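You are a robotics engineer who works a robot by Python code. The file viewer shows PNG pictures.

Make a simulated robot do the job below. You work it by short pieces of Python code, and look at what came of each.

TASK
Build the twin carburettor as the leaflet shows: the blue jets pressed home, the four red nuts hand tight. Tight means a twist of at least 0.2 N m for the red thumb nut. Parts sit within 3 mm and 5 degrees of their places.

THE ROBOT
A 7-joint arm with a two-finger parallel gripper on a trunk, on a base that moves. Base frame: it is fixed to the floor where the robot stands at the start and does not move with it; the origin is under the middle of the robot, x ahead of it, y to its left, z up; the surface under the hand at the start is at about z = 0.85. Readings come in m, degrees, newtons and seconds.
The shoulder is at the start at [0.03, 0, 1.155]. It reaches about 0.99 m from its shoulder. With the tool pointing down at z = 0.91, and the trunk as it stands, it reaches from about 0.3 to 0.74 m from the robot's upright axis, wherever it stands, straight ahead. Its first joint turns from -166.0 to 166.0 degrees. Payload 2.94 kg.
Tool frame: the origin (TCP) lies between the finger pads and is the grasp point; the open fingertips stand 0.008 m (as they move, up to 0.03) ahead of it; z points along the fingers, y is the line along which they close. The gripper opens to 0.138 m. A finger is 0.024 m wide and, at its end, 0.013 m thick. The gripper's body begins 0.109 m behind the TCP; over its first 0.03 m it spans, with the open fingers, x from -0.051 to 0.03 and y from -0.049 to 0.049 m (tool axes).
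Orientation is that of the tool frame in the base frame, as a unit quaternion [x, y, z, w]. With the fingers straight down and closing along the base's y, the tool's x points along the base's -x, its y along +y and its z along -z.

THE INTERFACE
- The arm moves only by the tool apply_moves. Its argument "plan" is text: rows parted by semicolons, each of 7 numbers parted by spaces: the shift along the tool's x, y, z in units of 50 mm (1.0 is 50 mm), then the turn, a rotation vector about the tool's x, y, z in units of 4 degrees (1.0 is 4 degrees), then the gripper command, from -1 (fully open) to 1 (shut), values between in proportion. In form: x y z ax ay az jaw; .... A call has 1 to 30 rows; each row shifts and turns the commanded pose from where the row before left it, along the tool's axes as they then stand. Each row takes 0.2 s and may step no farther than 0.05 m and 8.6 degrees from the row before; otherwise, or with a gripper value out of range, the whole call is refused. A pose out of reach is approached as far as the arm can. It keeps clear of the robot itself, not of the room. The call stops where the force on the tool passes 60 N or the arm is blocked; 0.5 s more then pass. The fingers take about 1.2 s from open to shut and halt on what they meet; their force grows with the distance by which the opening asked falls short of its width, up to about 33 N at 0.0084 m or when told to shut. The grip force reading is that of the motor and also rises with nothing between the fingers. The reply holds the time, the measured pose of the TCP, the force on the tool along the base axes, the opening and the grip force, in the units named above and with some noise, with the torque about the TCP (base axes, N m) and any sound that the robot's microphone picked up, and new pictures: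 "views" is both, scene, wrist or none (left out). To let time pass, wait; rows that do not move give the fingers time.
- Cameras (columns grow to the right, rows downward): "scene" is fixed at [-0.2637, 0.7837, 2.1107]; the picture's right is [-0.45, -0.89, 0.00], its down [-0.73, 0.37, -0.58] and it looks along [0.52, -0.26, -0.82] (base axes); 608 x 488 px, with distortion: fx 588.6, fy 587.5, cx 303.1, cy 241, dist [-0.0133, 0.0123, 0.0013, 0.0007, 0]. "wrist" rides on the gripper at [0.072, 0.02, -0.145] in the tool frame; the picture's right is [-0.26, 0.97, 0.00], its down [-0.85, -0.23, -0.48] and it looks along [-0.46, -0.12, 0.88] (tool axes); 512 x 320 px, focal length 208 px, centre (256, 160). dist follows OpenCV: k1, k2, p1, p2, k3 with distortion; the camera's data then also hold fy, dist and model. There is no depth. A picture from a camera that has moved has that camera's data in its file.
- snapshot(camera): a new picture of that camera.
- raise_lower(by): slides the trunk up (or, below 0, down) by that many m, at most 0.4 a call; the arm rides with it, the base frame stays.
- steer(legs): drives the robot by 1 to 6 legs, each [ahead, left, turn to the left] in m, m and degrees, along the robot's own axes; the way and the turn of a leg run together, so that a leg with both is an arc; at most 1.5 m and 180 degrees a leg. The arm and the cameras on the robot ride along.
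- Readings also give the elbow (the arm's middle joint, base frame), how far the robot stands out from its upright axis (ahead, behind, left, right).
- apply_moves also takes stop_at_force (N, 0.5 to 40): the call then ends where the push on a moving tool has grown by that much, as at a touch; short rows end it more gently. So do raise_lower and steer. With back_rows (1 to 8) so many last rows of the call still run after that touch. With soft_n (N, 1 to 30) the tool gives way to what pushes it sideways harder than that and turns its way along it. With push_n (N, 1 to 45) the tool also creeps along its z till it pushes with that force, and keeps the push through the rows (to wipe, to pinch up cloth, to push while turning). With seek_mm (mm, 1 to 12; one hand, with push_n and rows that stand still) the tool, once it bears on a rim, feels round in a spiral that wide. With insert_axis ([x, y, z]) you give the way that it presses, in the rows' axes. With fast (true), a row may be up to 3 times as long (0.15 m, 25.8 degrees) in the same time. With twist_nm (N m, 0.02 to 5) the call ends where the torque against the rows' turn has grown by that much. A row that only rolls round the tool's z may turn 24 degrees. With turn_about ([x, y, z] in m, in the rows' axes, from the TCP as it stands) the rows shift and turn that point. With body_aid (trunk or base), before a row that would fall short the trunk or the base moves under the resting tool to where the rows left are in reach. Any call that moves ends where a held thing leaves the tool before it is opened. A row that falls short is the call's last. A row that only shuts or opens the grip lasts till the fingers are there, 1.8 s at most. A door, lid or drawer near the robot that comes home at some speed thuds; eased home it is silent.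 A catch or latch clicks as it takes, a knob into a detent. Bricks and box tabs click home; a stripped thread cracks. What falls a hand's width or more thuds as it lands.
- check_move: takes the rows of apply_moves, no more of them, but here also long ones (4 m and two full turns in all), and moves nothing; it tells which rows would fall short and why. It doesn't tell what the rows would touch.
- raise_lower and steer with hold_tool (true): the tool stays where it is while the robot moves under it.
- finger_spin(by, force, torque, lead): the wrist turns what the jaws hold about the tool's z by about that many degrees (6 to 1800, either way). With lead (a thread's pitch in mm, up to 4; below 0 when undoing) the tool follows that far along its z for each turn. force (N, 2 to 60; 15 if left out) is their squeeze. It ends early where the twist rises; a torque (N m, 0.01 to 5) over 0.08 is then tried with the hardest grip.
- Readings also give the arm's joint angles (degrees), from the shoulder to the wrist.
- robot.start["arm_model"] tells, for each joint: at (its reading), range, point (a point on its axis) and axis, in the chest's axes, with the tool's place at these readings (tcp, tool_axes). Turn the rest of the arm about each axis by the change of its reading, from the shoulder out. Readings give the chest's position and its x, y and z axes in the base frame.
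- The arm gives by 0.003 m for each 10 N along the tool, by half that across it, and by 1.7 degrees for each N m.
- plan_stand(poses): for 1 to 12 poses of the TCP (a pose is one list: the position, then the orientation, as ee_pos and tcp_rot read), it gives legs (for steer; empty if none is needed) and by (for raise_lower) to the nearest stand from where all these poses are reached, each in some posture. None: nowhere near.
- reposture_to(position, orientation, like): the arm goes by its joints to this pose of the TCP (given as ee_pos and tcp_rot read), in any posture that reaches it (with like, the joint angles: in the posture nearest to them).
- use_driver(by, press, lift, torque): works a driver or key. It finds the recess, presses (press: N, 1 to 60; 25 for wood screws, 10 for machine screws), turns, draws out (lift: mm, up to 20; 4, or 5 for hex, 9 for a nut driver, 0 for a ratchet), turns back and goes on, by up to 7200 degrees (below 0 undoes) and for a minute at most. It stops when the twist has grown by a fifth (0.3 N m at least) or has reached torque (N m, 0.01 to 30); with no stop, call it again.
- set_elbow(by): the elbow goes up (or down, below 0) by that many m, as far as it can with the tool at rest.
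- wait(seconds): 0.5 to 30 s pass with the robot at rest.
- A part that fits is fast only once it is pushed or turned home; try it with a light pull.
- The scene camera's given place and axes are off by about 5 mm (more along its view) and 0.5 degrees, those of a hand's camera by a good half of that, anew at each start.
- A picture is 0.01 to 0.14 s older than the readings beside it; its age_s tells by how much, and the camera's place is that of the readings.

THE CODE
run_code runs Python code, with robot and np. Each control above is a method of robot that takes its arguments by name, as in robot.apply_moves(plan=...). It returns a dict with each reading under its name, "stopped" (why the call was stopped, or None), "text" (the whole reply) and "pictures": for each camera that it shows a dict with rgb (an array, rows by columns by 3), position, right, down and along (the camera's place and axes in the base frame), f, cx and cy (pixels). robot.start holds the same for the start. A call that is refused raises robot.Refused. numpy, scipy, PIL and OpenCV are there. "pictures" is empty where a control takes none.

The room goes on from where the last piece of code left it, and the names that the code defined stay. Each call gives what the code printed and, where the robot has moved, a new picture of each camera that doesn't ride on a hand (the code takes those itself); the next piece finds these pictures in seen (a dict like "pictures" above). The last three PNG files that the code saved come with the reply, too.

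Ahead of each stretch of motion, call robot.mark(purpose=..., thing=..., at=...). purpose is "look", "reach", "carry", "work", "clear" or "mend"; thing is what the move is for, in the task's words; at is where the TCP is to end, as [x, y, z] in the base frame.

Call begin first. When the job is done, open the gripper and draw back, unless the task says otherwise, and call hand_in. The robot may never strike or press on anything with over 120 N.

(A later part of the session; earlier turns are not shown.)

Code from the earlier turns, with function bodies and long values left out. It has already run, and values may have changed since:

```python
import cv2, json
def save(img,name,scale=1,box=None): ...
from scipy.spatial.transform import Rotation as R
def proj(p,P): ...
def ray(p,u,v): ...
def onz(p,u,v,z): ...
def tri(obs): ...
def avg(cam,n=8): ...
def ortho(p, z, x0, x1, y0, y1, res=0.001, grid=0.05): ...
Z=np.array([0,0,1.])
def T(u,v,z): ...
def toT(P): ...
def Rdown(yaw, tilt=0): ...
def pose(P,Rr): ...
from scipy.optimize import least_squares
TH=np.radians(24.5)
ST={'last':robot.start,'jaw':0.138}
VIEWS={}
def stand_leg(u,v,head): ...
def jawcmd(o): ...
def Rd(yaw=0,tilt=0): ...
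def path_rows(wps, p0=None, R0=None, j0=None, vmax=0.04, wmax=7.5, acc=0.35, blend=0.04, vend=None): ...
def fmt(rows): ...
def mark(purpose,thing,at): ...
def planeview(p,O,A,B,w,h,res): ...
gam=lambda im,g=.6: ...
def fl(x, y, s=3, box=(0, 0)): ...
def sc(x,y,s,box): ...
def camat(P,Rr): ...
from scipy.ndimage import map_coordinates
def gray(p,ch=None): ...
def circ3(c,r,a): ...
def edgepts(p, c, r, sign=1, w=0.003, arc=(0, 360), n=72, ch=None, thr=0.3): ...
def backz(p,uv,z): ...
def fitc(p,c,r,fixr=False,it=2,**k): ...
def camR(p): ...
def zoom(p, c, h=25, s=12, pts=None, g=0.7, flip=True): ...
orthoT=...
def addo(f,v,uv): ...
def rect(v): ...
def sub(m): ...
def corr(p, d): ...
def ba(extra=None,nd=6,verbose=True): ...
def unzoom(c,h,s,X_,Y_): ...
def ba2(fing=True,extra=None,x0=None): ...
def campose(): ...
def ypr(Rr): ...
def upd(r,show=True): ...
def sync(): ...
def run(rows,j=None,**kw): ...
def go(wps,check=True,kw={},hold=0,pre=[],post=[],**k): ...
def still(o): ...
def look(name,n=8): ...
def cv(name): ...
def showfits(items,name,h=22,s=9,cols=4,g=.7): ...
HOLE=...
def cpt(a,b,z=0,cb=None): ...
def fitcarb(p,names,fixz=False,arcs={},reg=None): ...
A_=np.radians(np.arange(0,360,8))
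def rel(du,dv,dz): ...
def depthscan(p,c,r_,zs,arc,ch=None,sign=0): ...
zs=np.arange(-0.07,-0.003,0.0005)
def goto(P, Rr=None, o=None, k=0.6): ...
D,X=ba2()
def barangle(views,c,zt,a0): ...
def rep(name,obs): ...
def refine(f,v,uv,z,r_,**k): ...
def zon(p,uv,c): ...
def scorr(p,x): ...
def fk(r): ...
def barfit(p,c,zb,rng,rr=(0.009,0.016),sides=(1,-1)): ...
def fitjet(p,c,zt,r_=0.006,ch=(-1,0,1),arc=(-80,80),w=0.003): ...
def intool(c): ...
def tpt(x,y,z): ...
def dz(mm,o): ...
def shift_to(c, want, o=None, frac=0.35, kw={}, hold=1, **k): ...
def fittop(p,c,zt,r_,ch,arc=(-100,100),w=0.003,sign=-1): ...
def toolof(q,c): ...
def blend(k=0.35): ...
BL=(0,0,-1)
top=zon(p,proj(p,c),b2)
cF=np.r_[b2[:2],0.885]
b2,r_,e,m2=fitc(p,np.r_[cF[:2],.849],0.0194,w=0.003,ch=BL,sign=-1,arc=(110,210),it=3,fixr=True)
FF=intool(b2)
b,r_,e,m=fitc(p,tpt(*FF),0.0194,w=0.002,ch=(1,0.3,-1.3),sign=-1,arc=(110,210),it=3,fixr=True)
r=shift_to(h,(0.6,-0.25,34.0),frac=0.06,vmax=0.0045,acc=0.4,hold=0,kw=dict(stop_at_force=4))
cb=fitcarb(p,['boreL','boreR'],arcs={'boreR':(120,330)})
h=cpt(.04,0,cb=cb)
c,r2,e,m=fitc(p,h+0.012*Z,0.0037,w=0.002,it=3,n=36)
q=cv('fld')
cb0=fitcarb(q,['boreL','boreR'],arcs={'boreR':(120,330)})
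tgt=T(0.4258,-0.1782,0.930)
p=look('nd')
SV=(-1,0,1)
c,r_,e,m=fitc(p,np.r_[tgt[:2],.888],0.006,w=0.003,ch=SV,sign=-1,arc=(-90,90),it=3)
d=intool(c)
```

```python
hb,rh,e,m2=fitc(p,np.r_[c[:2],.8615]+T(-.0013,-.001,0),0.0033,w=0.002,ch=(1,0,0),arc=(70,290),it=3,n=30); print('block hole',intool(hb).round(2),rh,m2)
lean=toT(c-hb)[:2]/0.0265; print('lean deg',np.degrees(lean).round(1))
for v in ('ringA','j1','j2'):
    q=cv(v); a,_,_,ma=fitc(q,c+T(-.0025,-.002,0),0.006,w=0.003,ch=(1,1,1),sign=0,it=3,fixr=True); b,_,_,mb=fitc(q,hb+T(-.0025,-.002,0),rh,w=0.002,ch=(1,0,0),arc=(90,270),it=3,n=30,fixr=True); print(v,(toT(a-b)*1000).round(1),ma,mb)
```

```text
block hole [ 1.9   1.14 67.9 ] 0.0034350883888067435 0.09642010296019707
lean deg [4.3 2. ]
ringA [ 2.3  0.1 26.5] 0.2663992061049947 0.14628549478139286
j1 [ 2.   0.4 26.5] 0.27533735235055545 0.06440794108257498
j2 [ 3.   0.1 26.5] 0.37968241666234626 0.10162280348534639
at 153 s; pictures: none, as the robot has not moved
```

```python
Rn=Rd(0,-4.5)
want=c-Rn.apply([0,-0.0004,0.0215]); d=want-ST['p']
mark('reach','needle',want)
go([(ST['pc']+np.r_[d[:2],d[2]*.35],Rn,0.021),(ST['pc']+d,)],vmax=0.012,blend=0.003,hold=2); blend()
p=look('ndb'); c,m=fittop(p,c,0.888,0.006,SV,arc=(-90,90)); d=intool(c); print(d.round(1),m)
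hb,rh,e,m2=fitc(p,hb,0.0034,w=0.002,ch=(1,0,0),arc=(90,270),it=3,n=30,fixr=True); print('block hole',intool(hb).round(2),m2)
assert abs(d[0])<2.5 and abs(d[1]+.4)<1.8 and m<0.3
r=run([still(0.005)]); assert 0.009<r['opening']<0.0145
p=look('ndc')
tgt=cpt(.04,0,0.0113+0.0215+0.038+0.006)+T(d[0]/1000,0.0004,0)
mark('carry','needle',tgt)
go([(ST['pc']+Rn.apply([0,0,-0.05]),),(T(0.47,0.02,1.035),Rd()),(tgt+0.03*Z,),(tgt,)],hold=3,blend=0.022,vend=0.25); blend()
p=look('ndd'); save(p['rgb'][::-1,::-1],'b.png',3)
cb=fitcarb(p,['boreL','boreR'])
h=cpt(.04,0,0.0113,cb=cb); print('neck',intool(h).round(2))
save(np.hstack([zoom(cv('ndc'),(256,130),20,19,g=.6),zoom(p,(256,130),20,19,np.vstack([proj(p,circ3(h,.004,A_[::2])),proj(p,circ3(tpt(d[0],-.4,d[2]),.006,A_[::2])),proj(p,circ3(tpt(d[0],-.4,d[2]+36),.002,A_[::4]))]),g=.6)]),'a.png')
```

```text
t 154.6 uvz [ 428.9 -177.5  908.1] ypr [-0.08  4.39 -0.09] F [-0.25, -0.36, -0.26] Tq [0.0, -0.04, 0.02] open 0.0215 ff 0.1 stop None
   rows 6 meas-cmd mm [ 0.1 -1.3 -1.7] deg [-0.09 -0.11 -0.07] J [66.2, 46.7, 14.2, 84.3, -17.5, 53.5, -45.5]
[ 1.2 -0.5 20.2] 0.08338439128973904
block hole [ 1.26 -1.66 46.82] 0.06517491320619673
t 155.4 uvz [ 428.9 -177.7  908. ] ypr [-0.08  4.39 -0.13] F [0.3, -0.08, 0.07] Tq [-0.01, -0.03, -0.04] open 0.012 ff 20.1 stop None
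   rows 1 meas-cmd mm [ 0.1 -1.  -1.2] deg [-0.11 -0.09 -0.05] J [66.2, 46.7, 14.2, 84.3, -17.6, 53.5, -45.5]
t 158.9 uvz [ 518.5  190.  1008.5] ypr [-0.16 -0.03  0.02] F [0.23, -0.06, -0.33] Tq [-0.03, 0.0, -0.01] open 0.012 ff 19.9 stop None
   rows 17 meas-cmd mm [ 0.5 -1.3  0.4] deg [ 0.02 -0.03 -0.16] J [41.8, 15.1, 28.5, 120.2, -9.8, 46.7, -7.6]
carb [476.61 189.97 931.85] yaw -0.39 res 0.07
neck [ 1.95 -0.31 65.38]
at 159 s; pictures: scene, b.png, a.png
```

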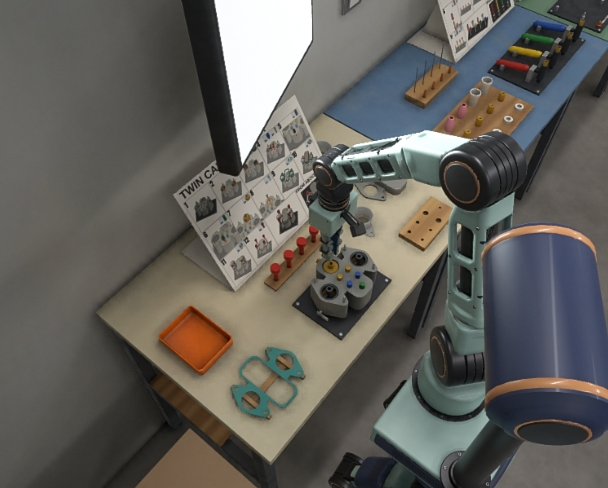

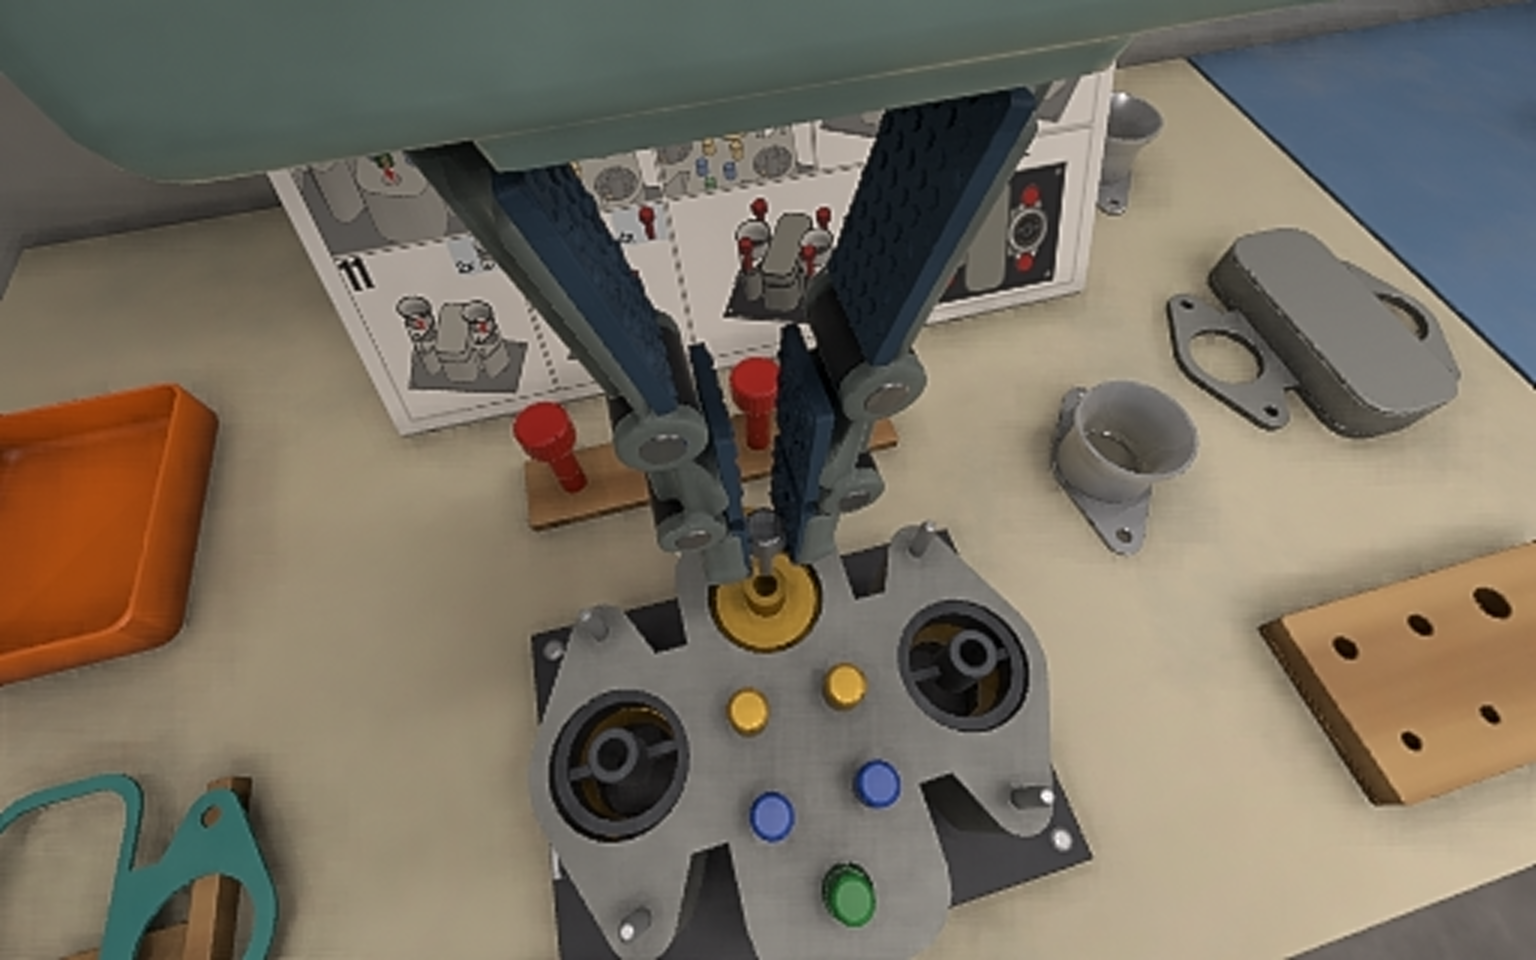

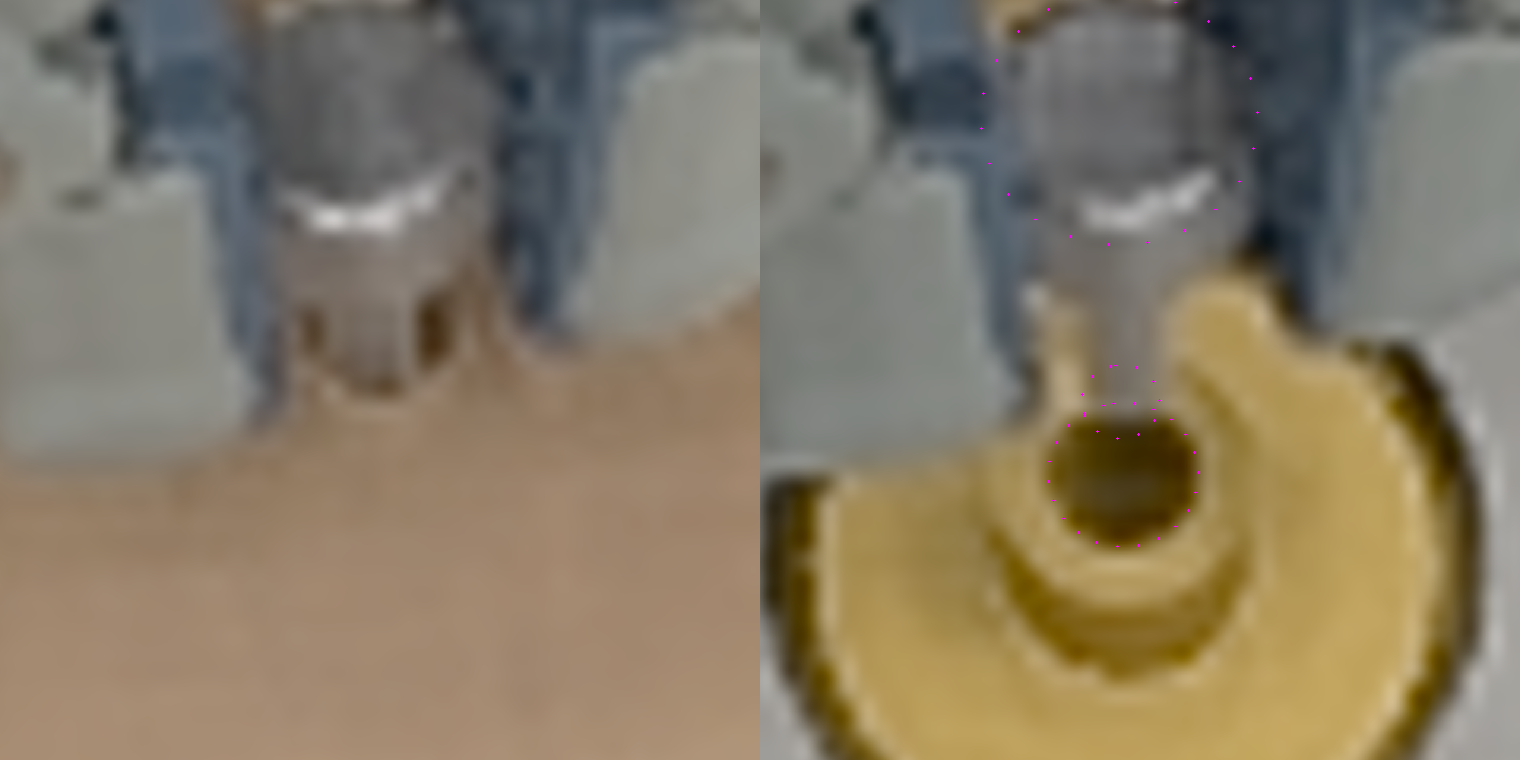

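```python
mark('carry','needle',h+0.033*Z)
r=shift_to(h,(1.35,-0.6,32.8),frac=0.06,vmax=0.0045,acc=0.4,hold=0,kw=dict(stop_at_force=3.5))
p=look('nde'); cb=fitcarb(p,['boreL','boreR']); h=cpt(.04,0,0.0113,cb=cb); d=intool(h); print('neck in tool',d.round(2))
if d[2]<40:
    mark('clear','needle',ST['p']+0.035*Z); run([still(0.022)]); p=look('ndf')
save(np.hstack([zoom(cv('nde'),(256,135),25,15,g=.6),zoom(p,(256,135),25,15,g=.6)]),'a.png')
```

```text
t 161.1 uvz [516.  190.2 975.4] ypr [-0.08 -0.01 -0.05] F [0.3, -0.4, 0.2] Tq [-0.01, 0.03, 0.0] open 0.012 ff 19.5 stop None
   rows 9 meas-cmd mm [-1.6 -0.9 -0.2] deg [-0.05 -0.   -0.04] J [40.2, 18.6, 27.0, 122.1, -12.5, 41.8, -5.2]
carb [475.36 190.26 930.92] yaw -0.3 res 0.066
neck in tool [ 0.62 -0.09 33.21]
t 161.7 uvz [516.7 191.3 975.8] ypr [-0.1  -0.21 -0.04] F [0.06, -0.28, -0.16] Tq [0.0, 0.02, -0.01] open 0.0218 ff 0.0 stop None
   rows 1 meas-cmd mm [-0.9  0.2  0.1] deg [-0.05 -0.2  -0.06] J [40.2, 18.5, 27.0, 122.2, -12.5, 41.7, -5.2]
at 162 s; pictures: scene, a.png
```

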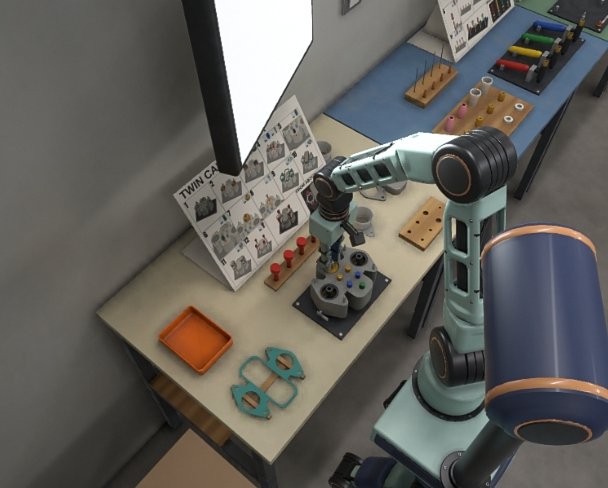

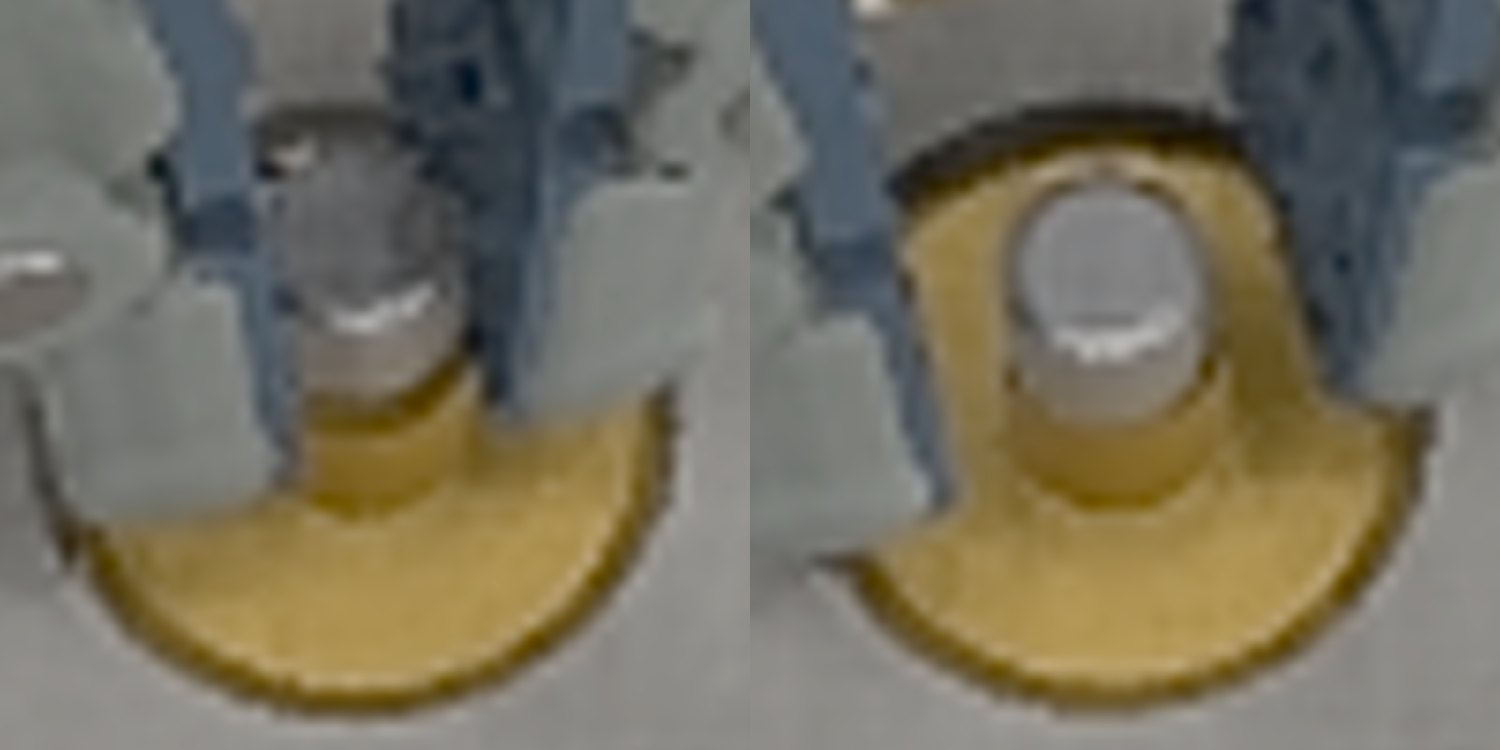

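```python
ct=corr(camat(np.zeros(3),R.identity()),D); ct['rgb']=gam(VIEWS['ringA']['rgb'],.6)
im=planeview(ct,np.array([0.0125,0.075,-0.045]),np.array([0,-1.,0]),np.array([0,0,1.]),0.15,0.085,0.0001)
ov=im.copy()
for k in range(0,1500,50): cv2.line(ov,(k,0),(k,850),(255,255,0),1)
for k in range(0,850,50): cv2.line(ov,(0,k),(1500,k),(255,255,0),1)
im=cv2.addWeighted(ov,.25,im,.75,0)
for k in range(50,1500,100): cv2.putText(im,str(75-k//10),(k,12),0,.4,(0,0,0),1)
for k in range(50,850,100): cv2.putText(im,str(-45+k//10),(0,k),0,.4,(0,0,0),1)
save(im,'a.png')
# studs: tips, with each view tied to the body
def tied(v,names,**k):
    q=dict(cv(v)); cb=fitcarb(q,names,**k); q['position']=q['position']+cpt(0,0)-cpt(0,0,cb=cb); return q
allh=['float','tubeR','tubeL','jetL','jetR','pump']
qa,qb,qc=tied('carb2',list(HOLE)),tied('booA4',allh),tied('booB4',allh); qd=tied('ringB4',['boreR','tubeR','jetL','jetR','pump']); qe=tied('ringA4',['boreL','tubeL','jetL','jetR','pump'])
for n,ob in dict(NL=[(qa,543,853),(qc,658,657),(qd,811,681),(qe,336,813)],NR=[(qa,962,731),(qb,889,622),(qd,1214,570),(qe,806,682)],FR=[(qa,863,478),(qc,1207,713),(qd,1069,343),(qe,731,422)],FL=[(qa,520,559),(qb,356,838),(qd,733,416),(qe,355,504)]).items():
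    X_,e=tri([(q,*fl(a,b)) for q,a,b in ob]); print(n,(toT(X_-cpt(0,0))*1000).round(1),e)
save(np.hstack([zoom(qc,proj(qc,cpt(.042,-.058,.011)),20,18,np.vstack([proj(qc,circ3(cpt(.042,-.058,z),.003,A_[::4])) for z in (0,.022)]),g=.7),zoom(qe,proj(qe,cpt(-.042,.058,.011)),20,18,np.vstack([proj(qe,circ3(cpt(-.042,.058,z),.003,A_[::4])) for z in (0,.022)]),g=.7)]),'b.png')
# gasket height from its hole spacing
GT=(1,-1,0)
for v in ('step2','booA'):
    q=cv(v)
    cs=[fitc(q,T(.4685,.481+s*.0575,.862)+(T(.001,.003,0) if v=='booA' else 0),0.0207,w=0.004,ch=GT,sign=-1,it=3) for s in (1,-1)]
    sp=np.linalg.norm(cs[0][0]-cs[1][0]); hgt=q['position'][2]-.862; print(v,[(toT(c[0]).round(4),round(c[1],4),round(c[3],2)) for c in cs],sp,'z',q['position'][2]-hgt*.116/sp)
```

```text
carb [477.01 191.18 930.84] yaw -0.37 res 0.077
carb [475.09 189.8  930.12] yaw -0.33 res 0.07
carb [476.57 195.74 931.29] yaw -0.39 res 0.104
carb [476.97 190.24 931.22] yaw -0.34 res 0.09
carb [477.03 191.26 932.08] yaw -0.19 res 0.078
NL [-41.8  58.3  21.2] [0.8, 0.7, 0.0, 0.2]
NR [-42.4 -57.5  21.5] [0.5, 0.2, 0.3, 0.0]
FR [ 41.  -57.8  22. ] [0.6, 0.5, 0.5, 0.2]
FL [42.8 58.1 20.1] [0.2, 0.2, 0.2, 0.1]
step2 [(array([0.4691, 0.5384, 0.862 ]), np.float64(0.0207), 0.08), (array([0.4684, 0.4227, 0.862 ]), np.float64(0.0207), 0.1)] 0.11576523309015335 z 0.8614391122512274
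booA [(array([0.4696, 0.5394, 0.862 ]), np.float64(0.0203), 0.18), (array([0.4693, 0.4245, 0.862 ]), np.float64(0.0205), 0.08)] 0.11487651826920792 z 0.8600919777073743
at 162 s; pictures: a.png, b.png
```

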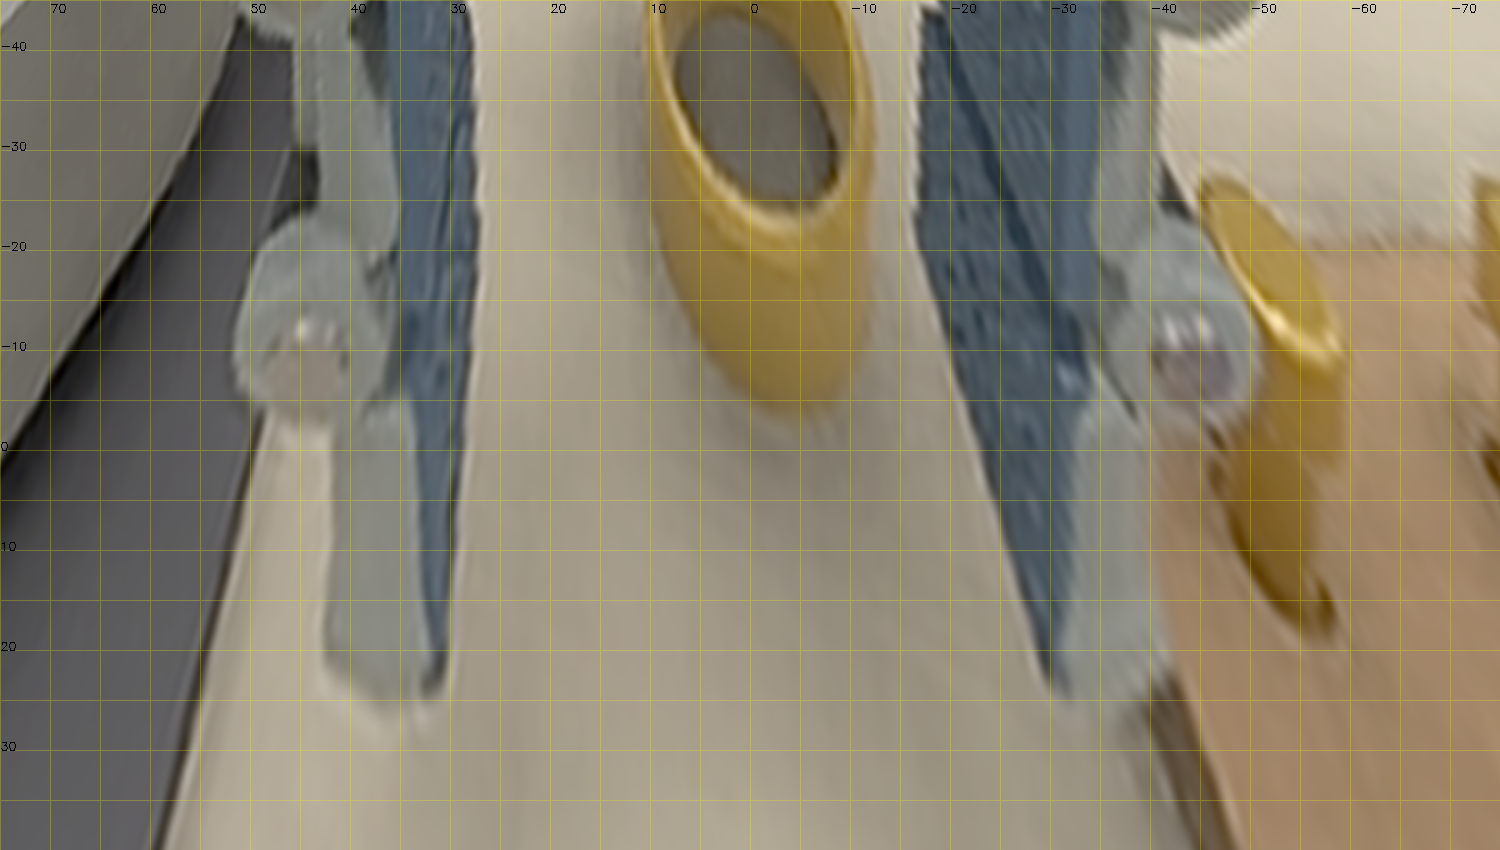

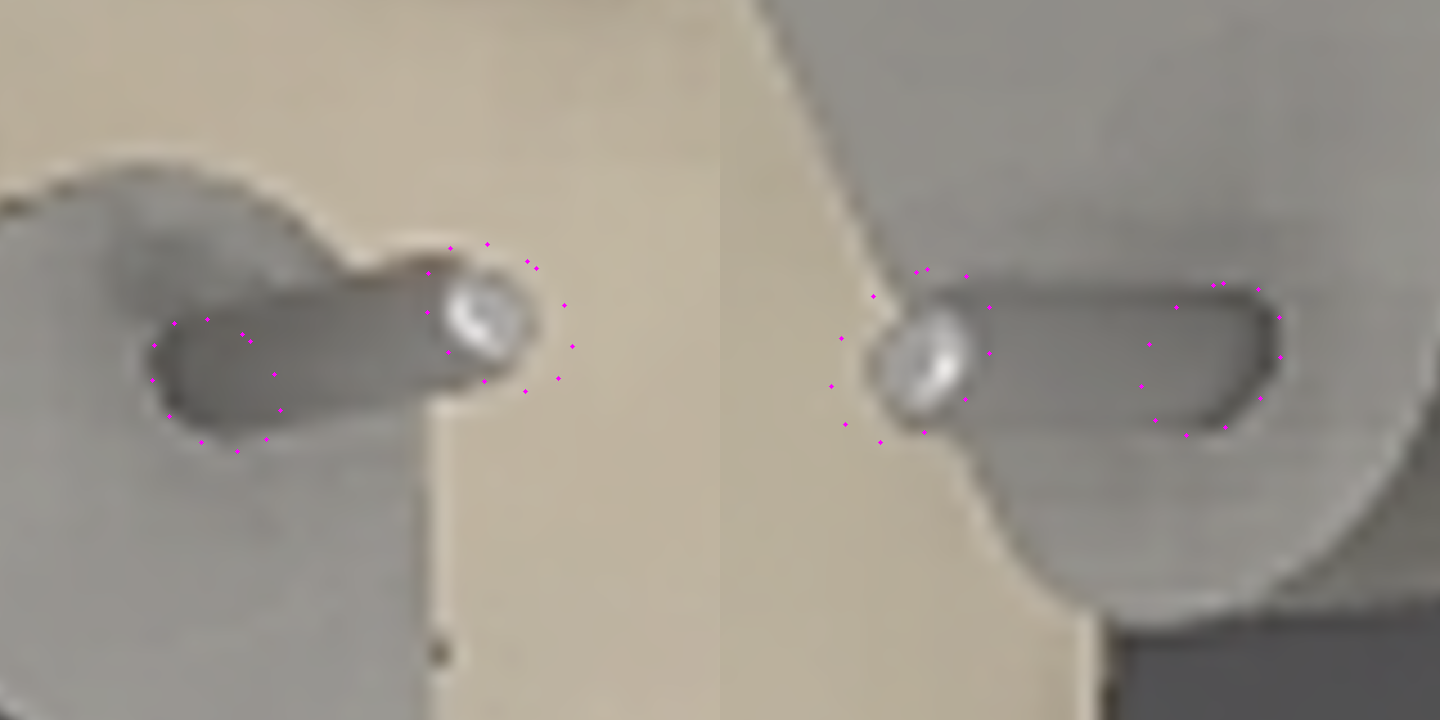

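```python
blend()
tgt=T(0.4688+0.0535,0.4805,0.900)
mark('reach','green gasket',tgt)
go([(rel(0,0,40),),(T(0.52,0.33,1.01),Rd(-0.3),0.05),(tgt+0.05*Z,Rd(-0.3),0.068),(tgt,)],hold=3,blend=0.025,vend=0.25); blend()
p=look('ga'); save(p['rgb'][::-1,::-1],'b.png',3)
GH={'bL':(0,.058,.0207),'bR':(0,-.058,.0207),'FL':(.042,.058,.0037),'FR':(.042,-.058,.0037),'NL':(-.042,.058,.0037),'NR':(-.042,-.058,.0037)}
def fitplate(p,g0,pat,names,ch,sign,w=0.003,arcs={},fixz=False,free_r=True):
    g=np.array(g0,float); pat={k:list(v) for k,v in pat.items()}
    for it in range(3):
        E={k:edgepts(p,cpt(*pat[k][:2],cb=g),pat[k][2],w=min(w,pat[k][2]*.7),ch=ch,sign=sign,arc=arcs.get(k,(0,360)),n=72 if pat[k][2]>.01 else 30) for k in names}
        def f(x):
            y=g+x[:4]*1e-3
            if fixz: y[2]=g[2]
            return np.concatenate([(np.linalg.norm(backz(p,e,y[2])-cpt(*pat[k][:2],cb=y),axis=1)-pat[k][2])*1000-x[4+(pat[k][2]>.01)] for k,e in E.items()]+[x[2:4]*0.02,x[4:]*(0.3 if free_r else 30)])
        s=least_squares(f,np.zeros(6)+.01,loss='cauchy',f_scale=0.2); z0=g[2]; g=g+s.x[:4]*1e-3
        if fixz: g[2]=z0
    print('plate',(g[:3]*1000).round(2),'yaw',np.degrees(g[3]).round(2),'dr',s.x[4:].round(2),'res',np.median(abs(s.fun)).round(3))
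    return g
g=fitplate(p,[.4688,.4807,.861,-.005],GH,['bL','bR','FL','FR'],GT,-1)
print('centre in tool',intool(cpt(0,0,cb=g)).round(1))
im=orthoT(p,g[2],g[0]-.02,g[0]+.08,g[1]-.08,g[1]+.08,0.0001,grid=0,g=.7)
for s in (1,-1):
    P=[toT(cpt(.0535+a,s*b,cb=g)) for a,b in ((-.012,.033),(.012,.033),(.012,.046),(-.012,.046))]
    cv2.polylines(im,[np.array([[(g[1]+.08-q[1])/1e-4,(g[0]+.08-q[0])/1e-4] for q in P],np.int32)],True,(255,0,255),1)
for k in range(0,1600,100): cv2.line(im,(k,0),(k,12),(0,0,0),1); cv2.putText(im,str(80-k//10),(k,24),0,.4,(0,0,0),1)
for k in range(0,1000,100): cv2.line(im,(0,k),(12,k),(0,0,0),1); cv2.putText(im,str(80-k//10),(14,k),0,.4,(0,0,0),1)
save(im,'a.png')
```

```text
t 164.8 uvz [522.2 480.5 899.7] ypr [-0.19 -0.12 -0.12] F [-0.04, 0.26, -0.25] Tq [0.02, -0.01, -0.01] open 0.0681 ff 0.0 stop None
   rows 15 meas-cmd mm [-0.1  0.  -0.3] deg [-0.12 -0.12  0.11] J [-1.7, 32.4, 27.9, 118.8, -26.4, 34.6, 48.0]
plate [468.46 481.02 859.92] yaw -0.29 dr [-0.22  0.08] res 0.063
centre in tool [53.8  0.4 39.7]
at 165 s; pictures: scene, b.png, a.png
```

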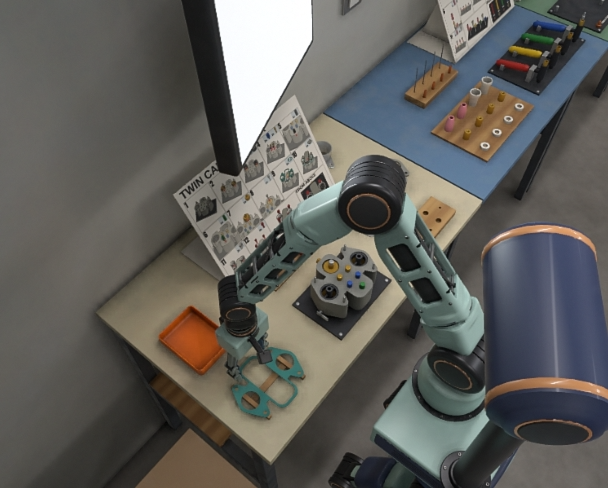

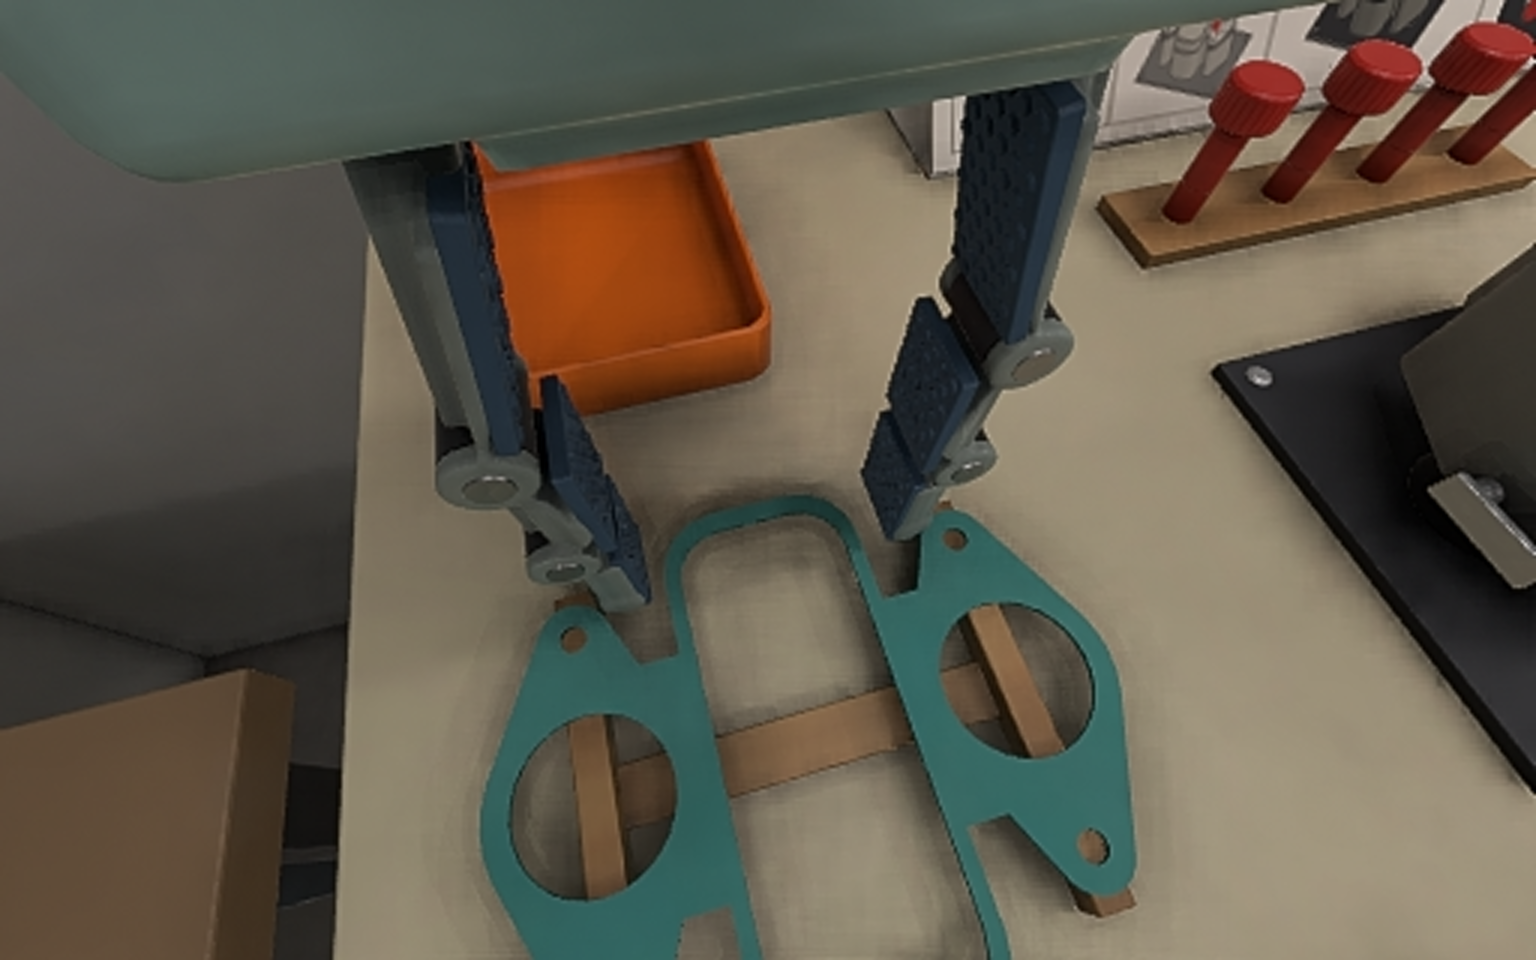

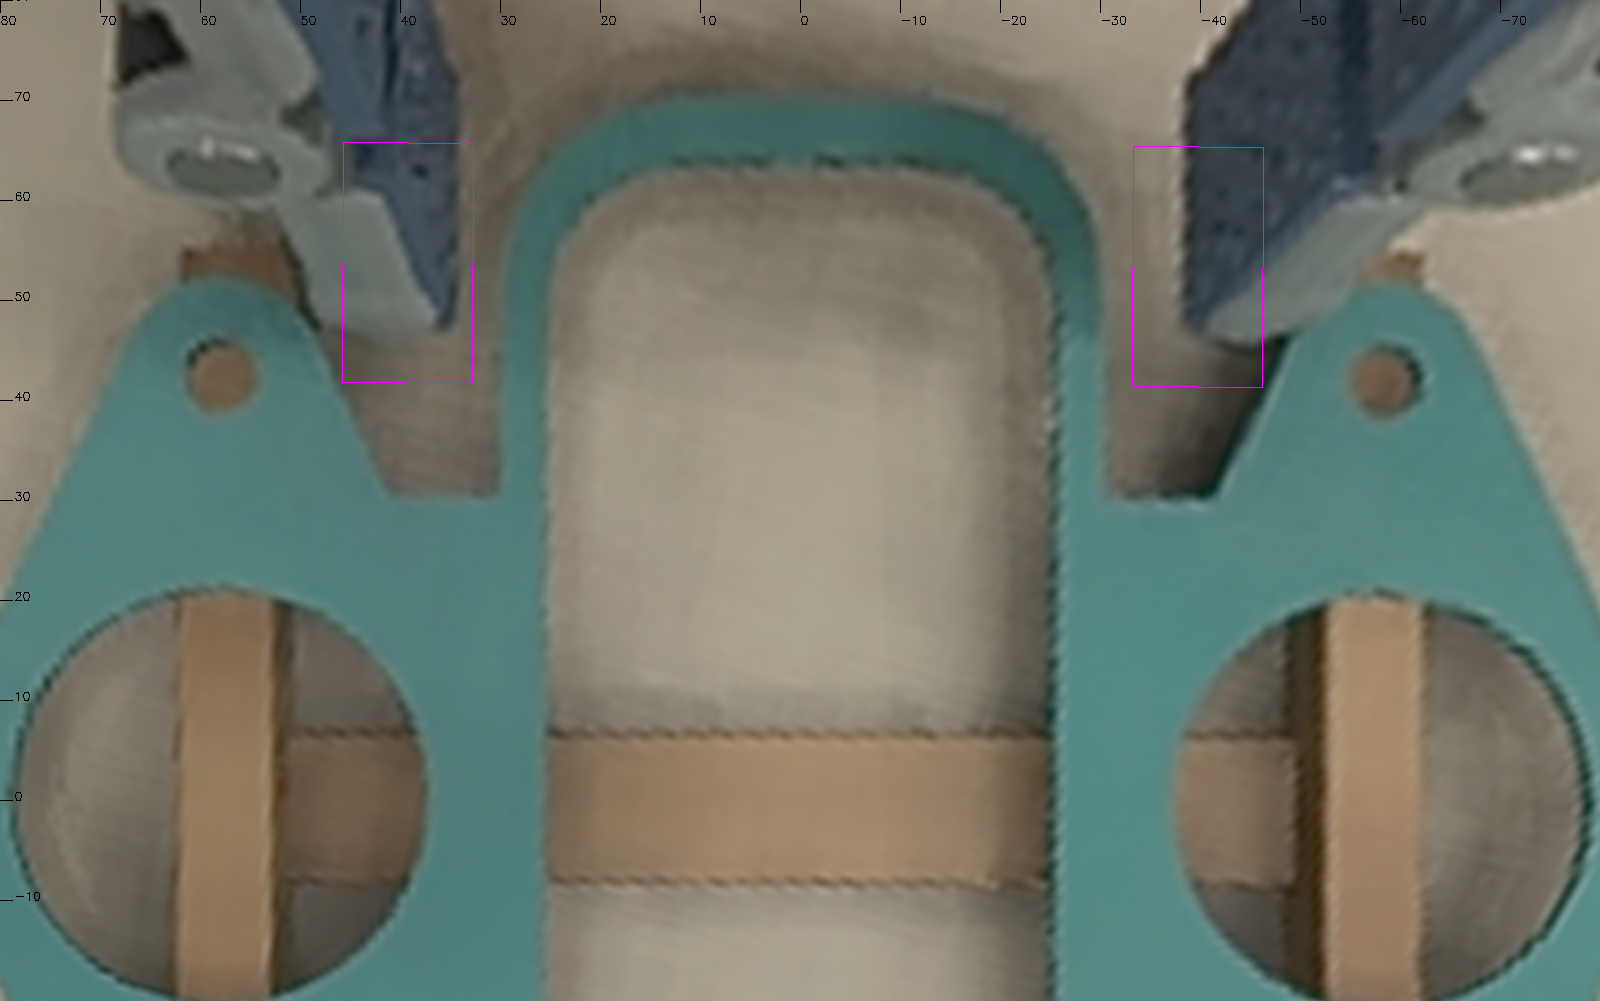

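```python
gc=cpt(0,0,cb=g)
mark('reach','green gasket',ST['p']-0.019*Z)
r=shift_to(gc,(53.5,-0.3,20.5),0.0645,frac=0.25,vmax=0.005,acc=0.5,hold=1,kw=dict(stop_at_force=3))
p=look('gab'); g=fitplate(p,g,GH,['bL','bR','FL','FR'],GT,-1); d=intool(cpt(0,0,cb=g)); print('centre in tool',d.round(1))
if r['stopped'] is None and 18.5<d[2]<22 and abs(d[1])<2: r=run([still(0.050)])
p=look('gac'); g=fitplate(p,g,GH,['bL','bR','FL','FR'],GT,-1); GC=intool(cpt(0,0,cb=g)); print('centre in tool',GC.round(2),'yaw rel',(np.degrees(g[3])-ypr(ST['R'])[0]).round(2))
save(p['rgb'][::-1,::-1],'a.png',3)
```

```text
t 166.3 uvz [520.7 482.6 880.2] ypr [-0.22 -0.11 -0.13] F [-0.1, 0.3, 0.1] Tq [0.01, 0.03, -0.04] open 0.064 ff 0.0 stop None
   rows 6 meas-cmd mm [-1.3  1.4 -0.5] deg [-0.1  -0.08  0.06] J [-3.7, 34.7, 25.8, 119.0, -28.1, 32.1, 49.7]
plate [468.26 481.24 859.81] yaw -0.28 dr [-0.24  0.06] res 0.066
centre in tool [52.5 -1.5 20.3]
t 167.1 uvz [520.8 482.5 880.3] ypr [-0.21 -0.11 -0.13] F [-0.34, -0.04, 0.27] Tq [0.01, 0.0, 0.04] open 0.0597 ff 26.9 stop None
   rows 1 meas-cmd mm [-1.2  1.3 -0.4] deg [-0.11 -0.08  0.06] J [-3.7, 34.7, 25.9, 119.0, -28.1, 32.1, 49.7]
plate [468.25 482.18 859.68] yaw 0.09 dr [-0.22  0.08] res 0.06
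centre in tool [52.59 -0.48 20.5 ] yaw rel 0.3
at 167 s; pictures: scene, a.png
```

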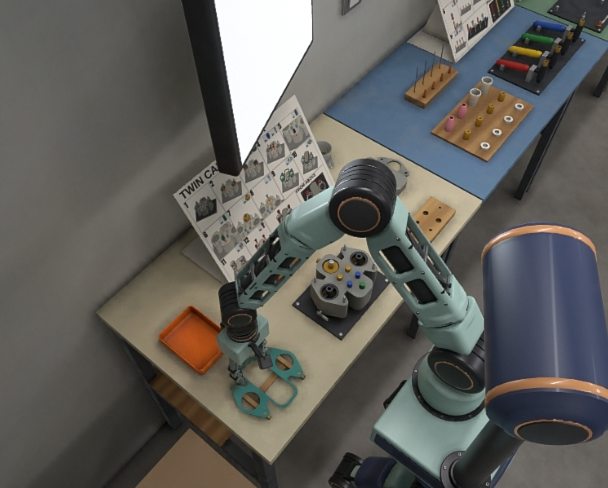

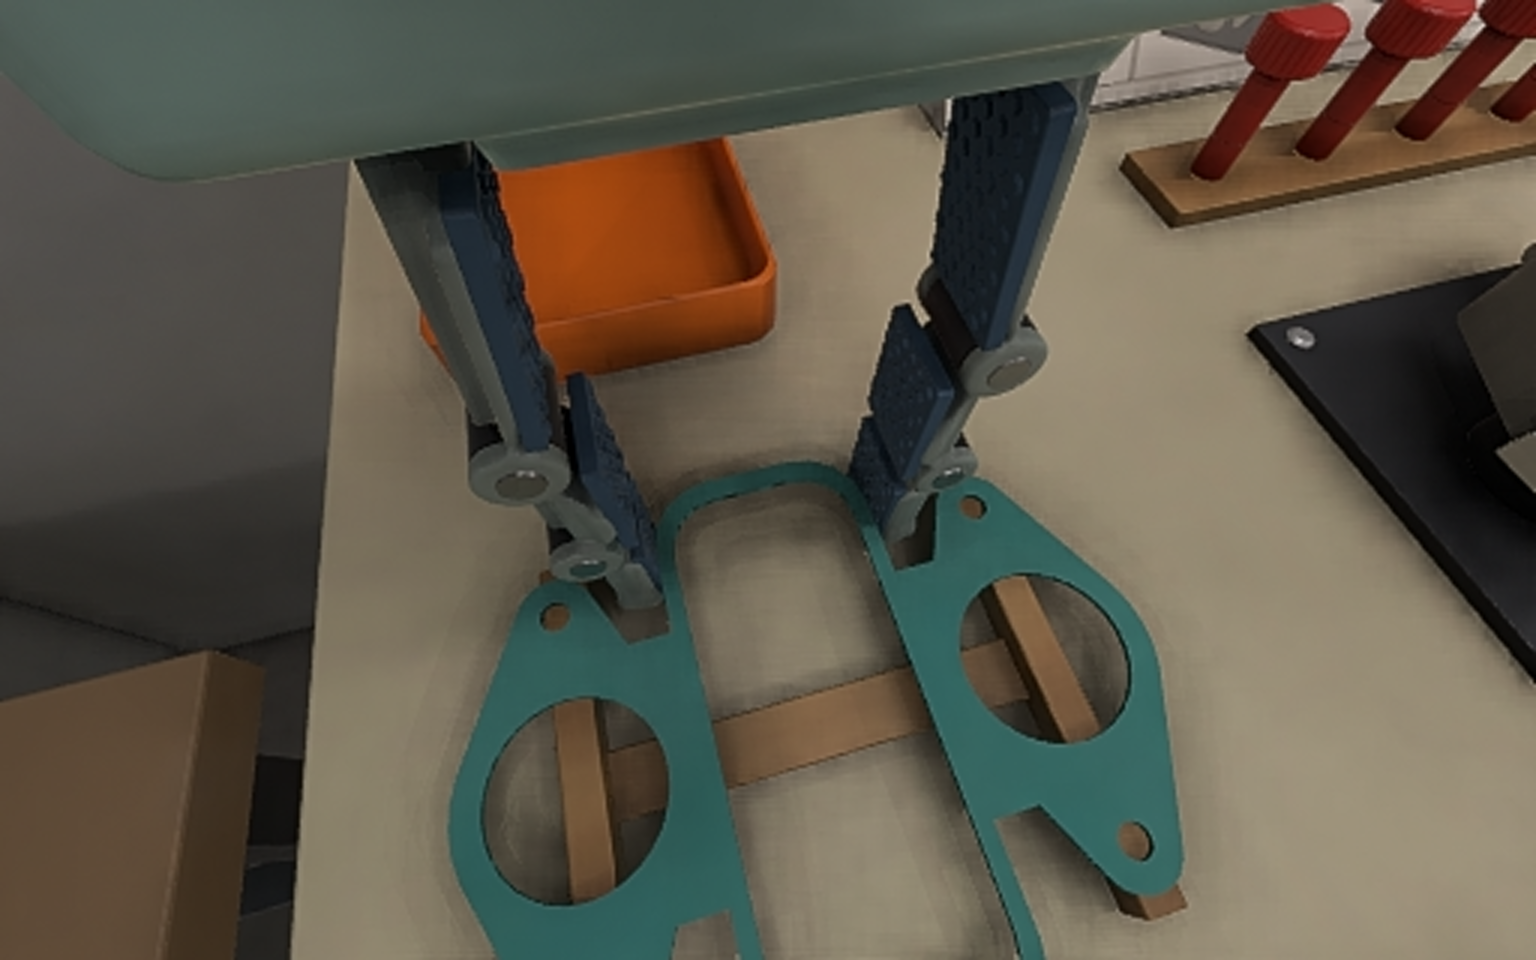

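```python
blend()
mark('carry','green gasket',cpt(.0526,0,0.049))
go([(rel(0,0,35),)],vmax=0.02,hold=0)
p=look('gad')
def fit6(p,g0,pat,names,ch,sign,w=0.003,arcs={},dr=(0,0),tilt0=(0,0)):
    # plate with a tilt: returns centre (world), rotation
    C=cpt(0,0,cb=g0); Rg=R.from_euler('z',TH+g0[3])*R.from_rotvec([tilt0[0],tilt0[1],0])
    gimg=gray(p,ch)
    from scipy.ndimage import gaussian_filter1d
    for it in range(4):
        E={}
        for k in names:
            a,b,r_=pat[k]; r_+=dr[r_>.01]; n=72 if r_>.01 else 30; an=np.radians(np.linspace(*arcs.get(k,(0,360)),n,endpoint=False)); ww=min(w,r_*.7); rr=np.linspace(r_-ww,r_+ww,61)
            P=np.stack([a+rr[None]*np.cos(an)[:,None],b+rr[None]*np.sin(an)[:,None],np.zeros((n,61))],-1); uv=proj(p,C+Rg.apply(P.reshape(-1,3))).reshape(n,61,2)
            d=gaussian_filter1d(map_coordinates(gimg,[uv[...,1],uv[...,0]],order=3,mode='nearest'),2,axis=1,order=1); d=d*sign if sign else abs(d); kk=d.argmax(1); e=uv[np.arange(n),kk]; s=d.max(1)
            ok=(kk>1)&(kk<59)&(s>.3*np.median(s))&(e[:,1]>1)&(e[:,1]<318); E[k]=(e[ok],a,b,r_)
        def f(x):
            Cc=C+x[:3]*1e-3; Rr=Rg*R.from_rotvec(x[3:]*1e-3); nz=Rr.apply([0,0,1]); out=[]
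            for e,a,b,r_ in E.values():
                d=((e[:,0]-p['cx'])/p['f'])[:,None]*p['right']+((e[:,1]-p['cy'])/p['f'])[:,None]*p['down']+p['along']
                L=Rr.inv().apply(p['position']+d*(((Cc-p['position'])@nz)/(d@nz))[:,None]-Cc); out.append((np.hypot(L[:,0]-a,L[:,1]-b)-r_)*1000)
            return np.concatenate(out)
        s=least_squares(f,np.zeros(6)+.01,loss='cauchy',f_scale=0.2); C=C+s.x[:3]*1e-3; Rg=Rg*R.from_rotvec(s.x[3:]*1e-3)
    e=(R.from_euler('z',-TH)*Rg).as_euler('ZYX',degrees=True)
    print('plate6',(toT(C)*1000).round(1),'ypr',e.round(2),'res',np.median(abs(s.fun)).round(3),'in tool',toolof(p,C).round(2))
    return C,Rg
def gstart(p,tc,yaw): return np.r_[toT(p['tcp']+p['Rt'].apply(np.array(tc)/1000)),np.radians(ypr(p['Rt'])[0]+yaw)]
GN=['bL','bR','FL','FR','NR']
for v in ('gac','gad'): fit6(cv(v),gstart(cv(v),GC,.3),GH,GN,GT,-1,dr=(-.0002,.0001))
save(p['rgb'][::-1,::-1],'a.png',3)
```

```text
t 168.4 uvz [521.  481.2 915.4] ypr [-0.3  -0.08 -0.06] F [0.4, 0.0, 0.0] Tq [0.0, 0.0, 0.03] open 0.0597 ff 26.6 stop None
   rows 4 meas-cmd mm [-0.5 -0.4 -0.2] deg [-0.   -0.03 -0.05] J [0.7, 30.8, 31.0, 118.8, -26.2, 37.0, 48.0]
plate6 [468.3 482.2 859.7] ypr [ 0.06  0.17 -0.13] res 0.083 in tool [52.56 -0.42 20.53]
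plate6 [468.4 481.1 894.8] ypr [-0.03  0.13 -0.15] res 0.099 in tool [52.65 -0.42 20.54]
at 168 s; pictures: scene, a.png
```

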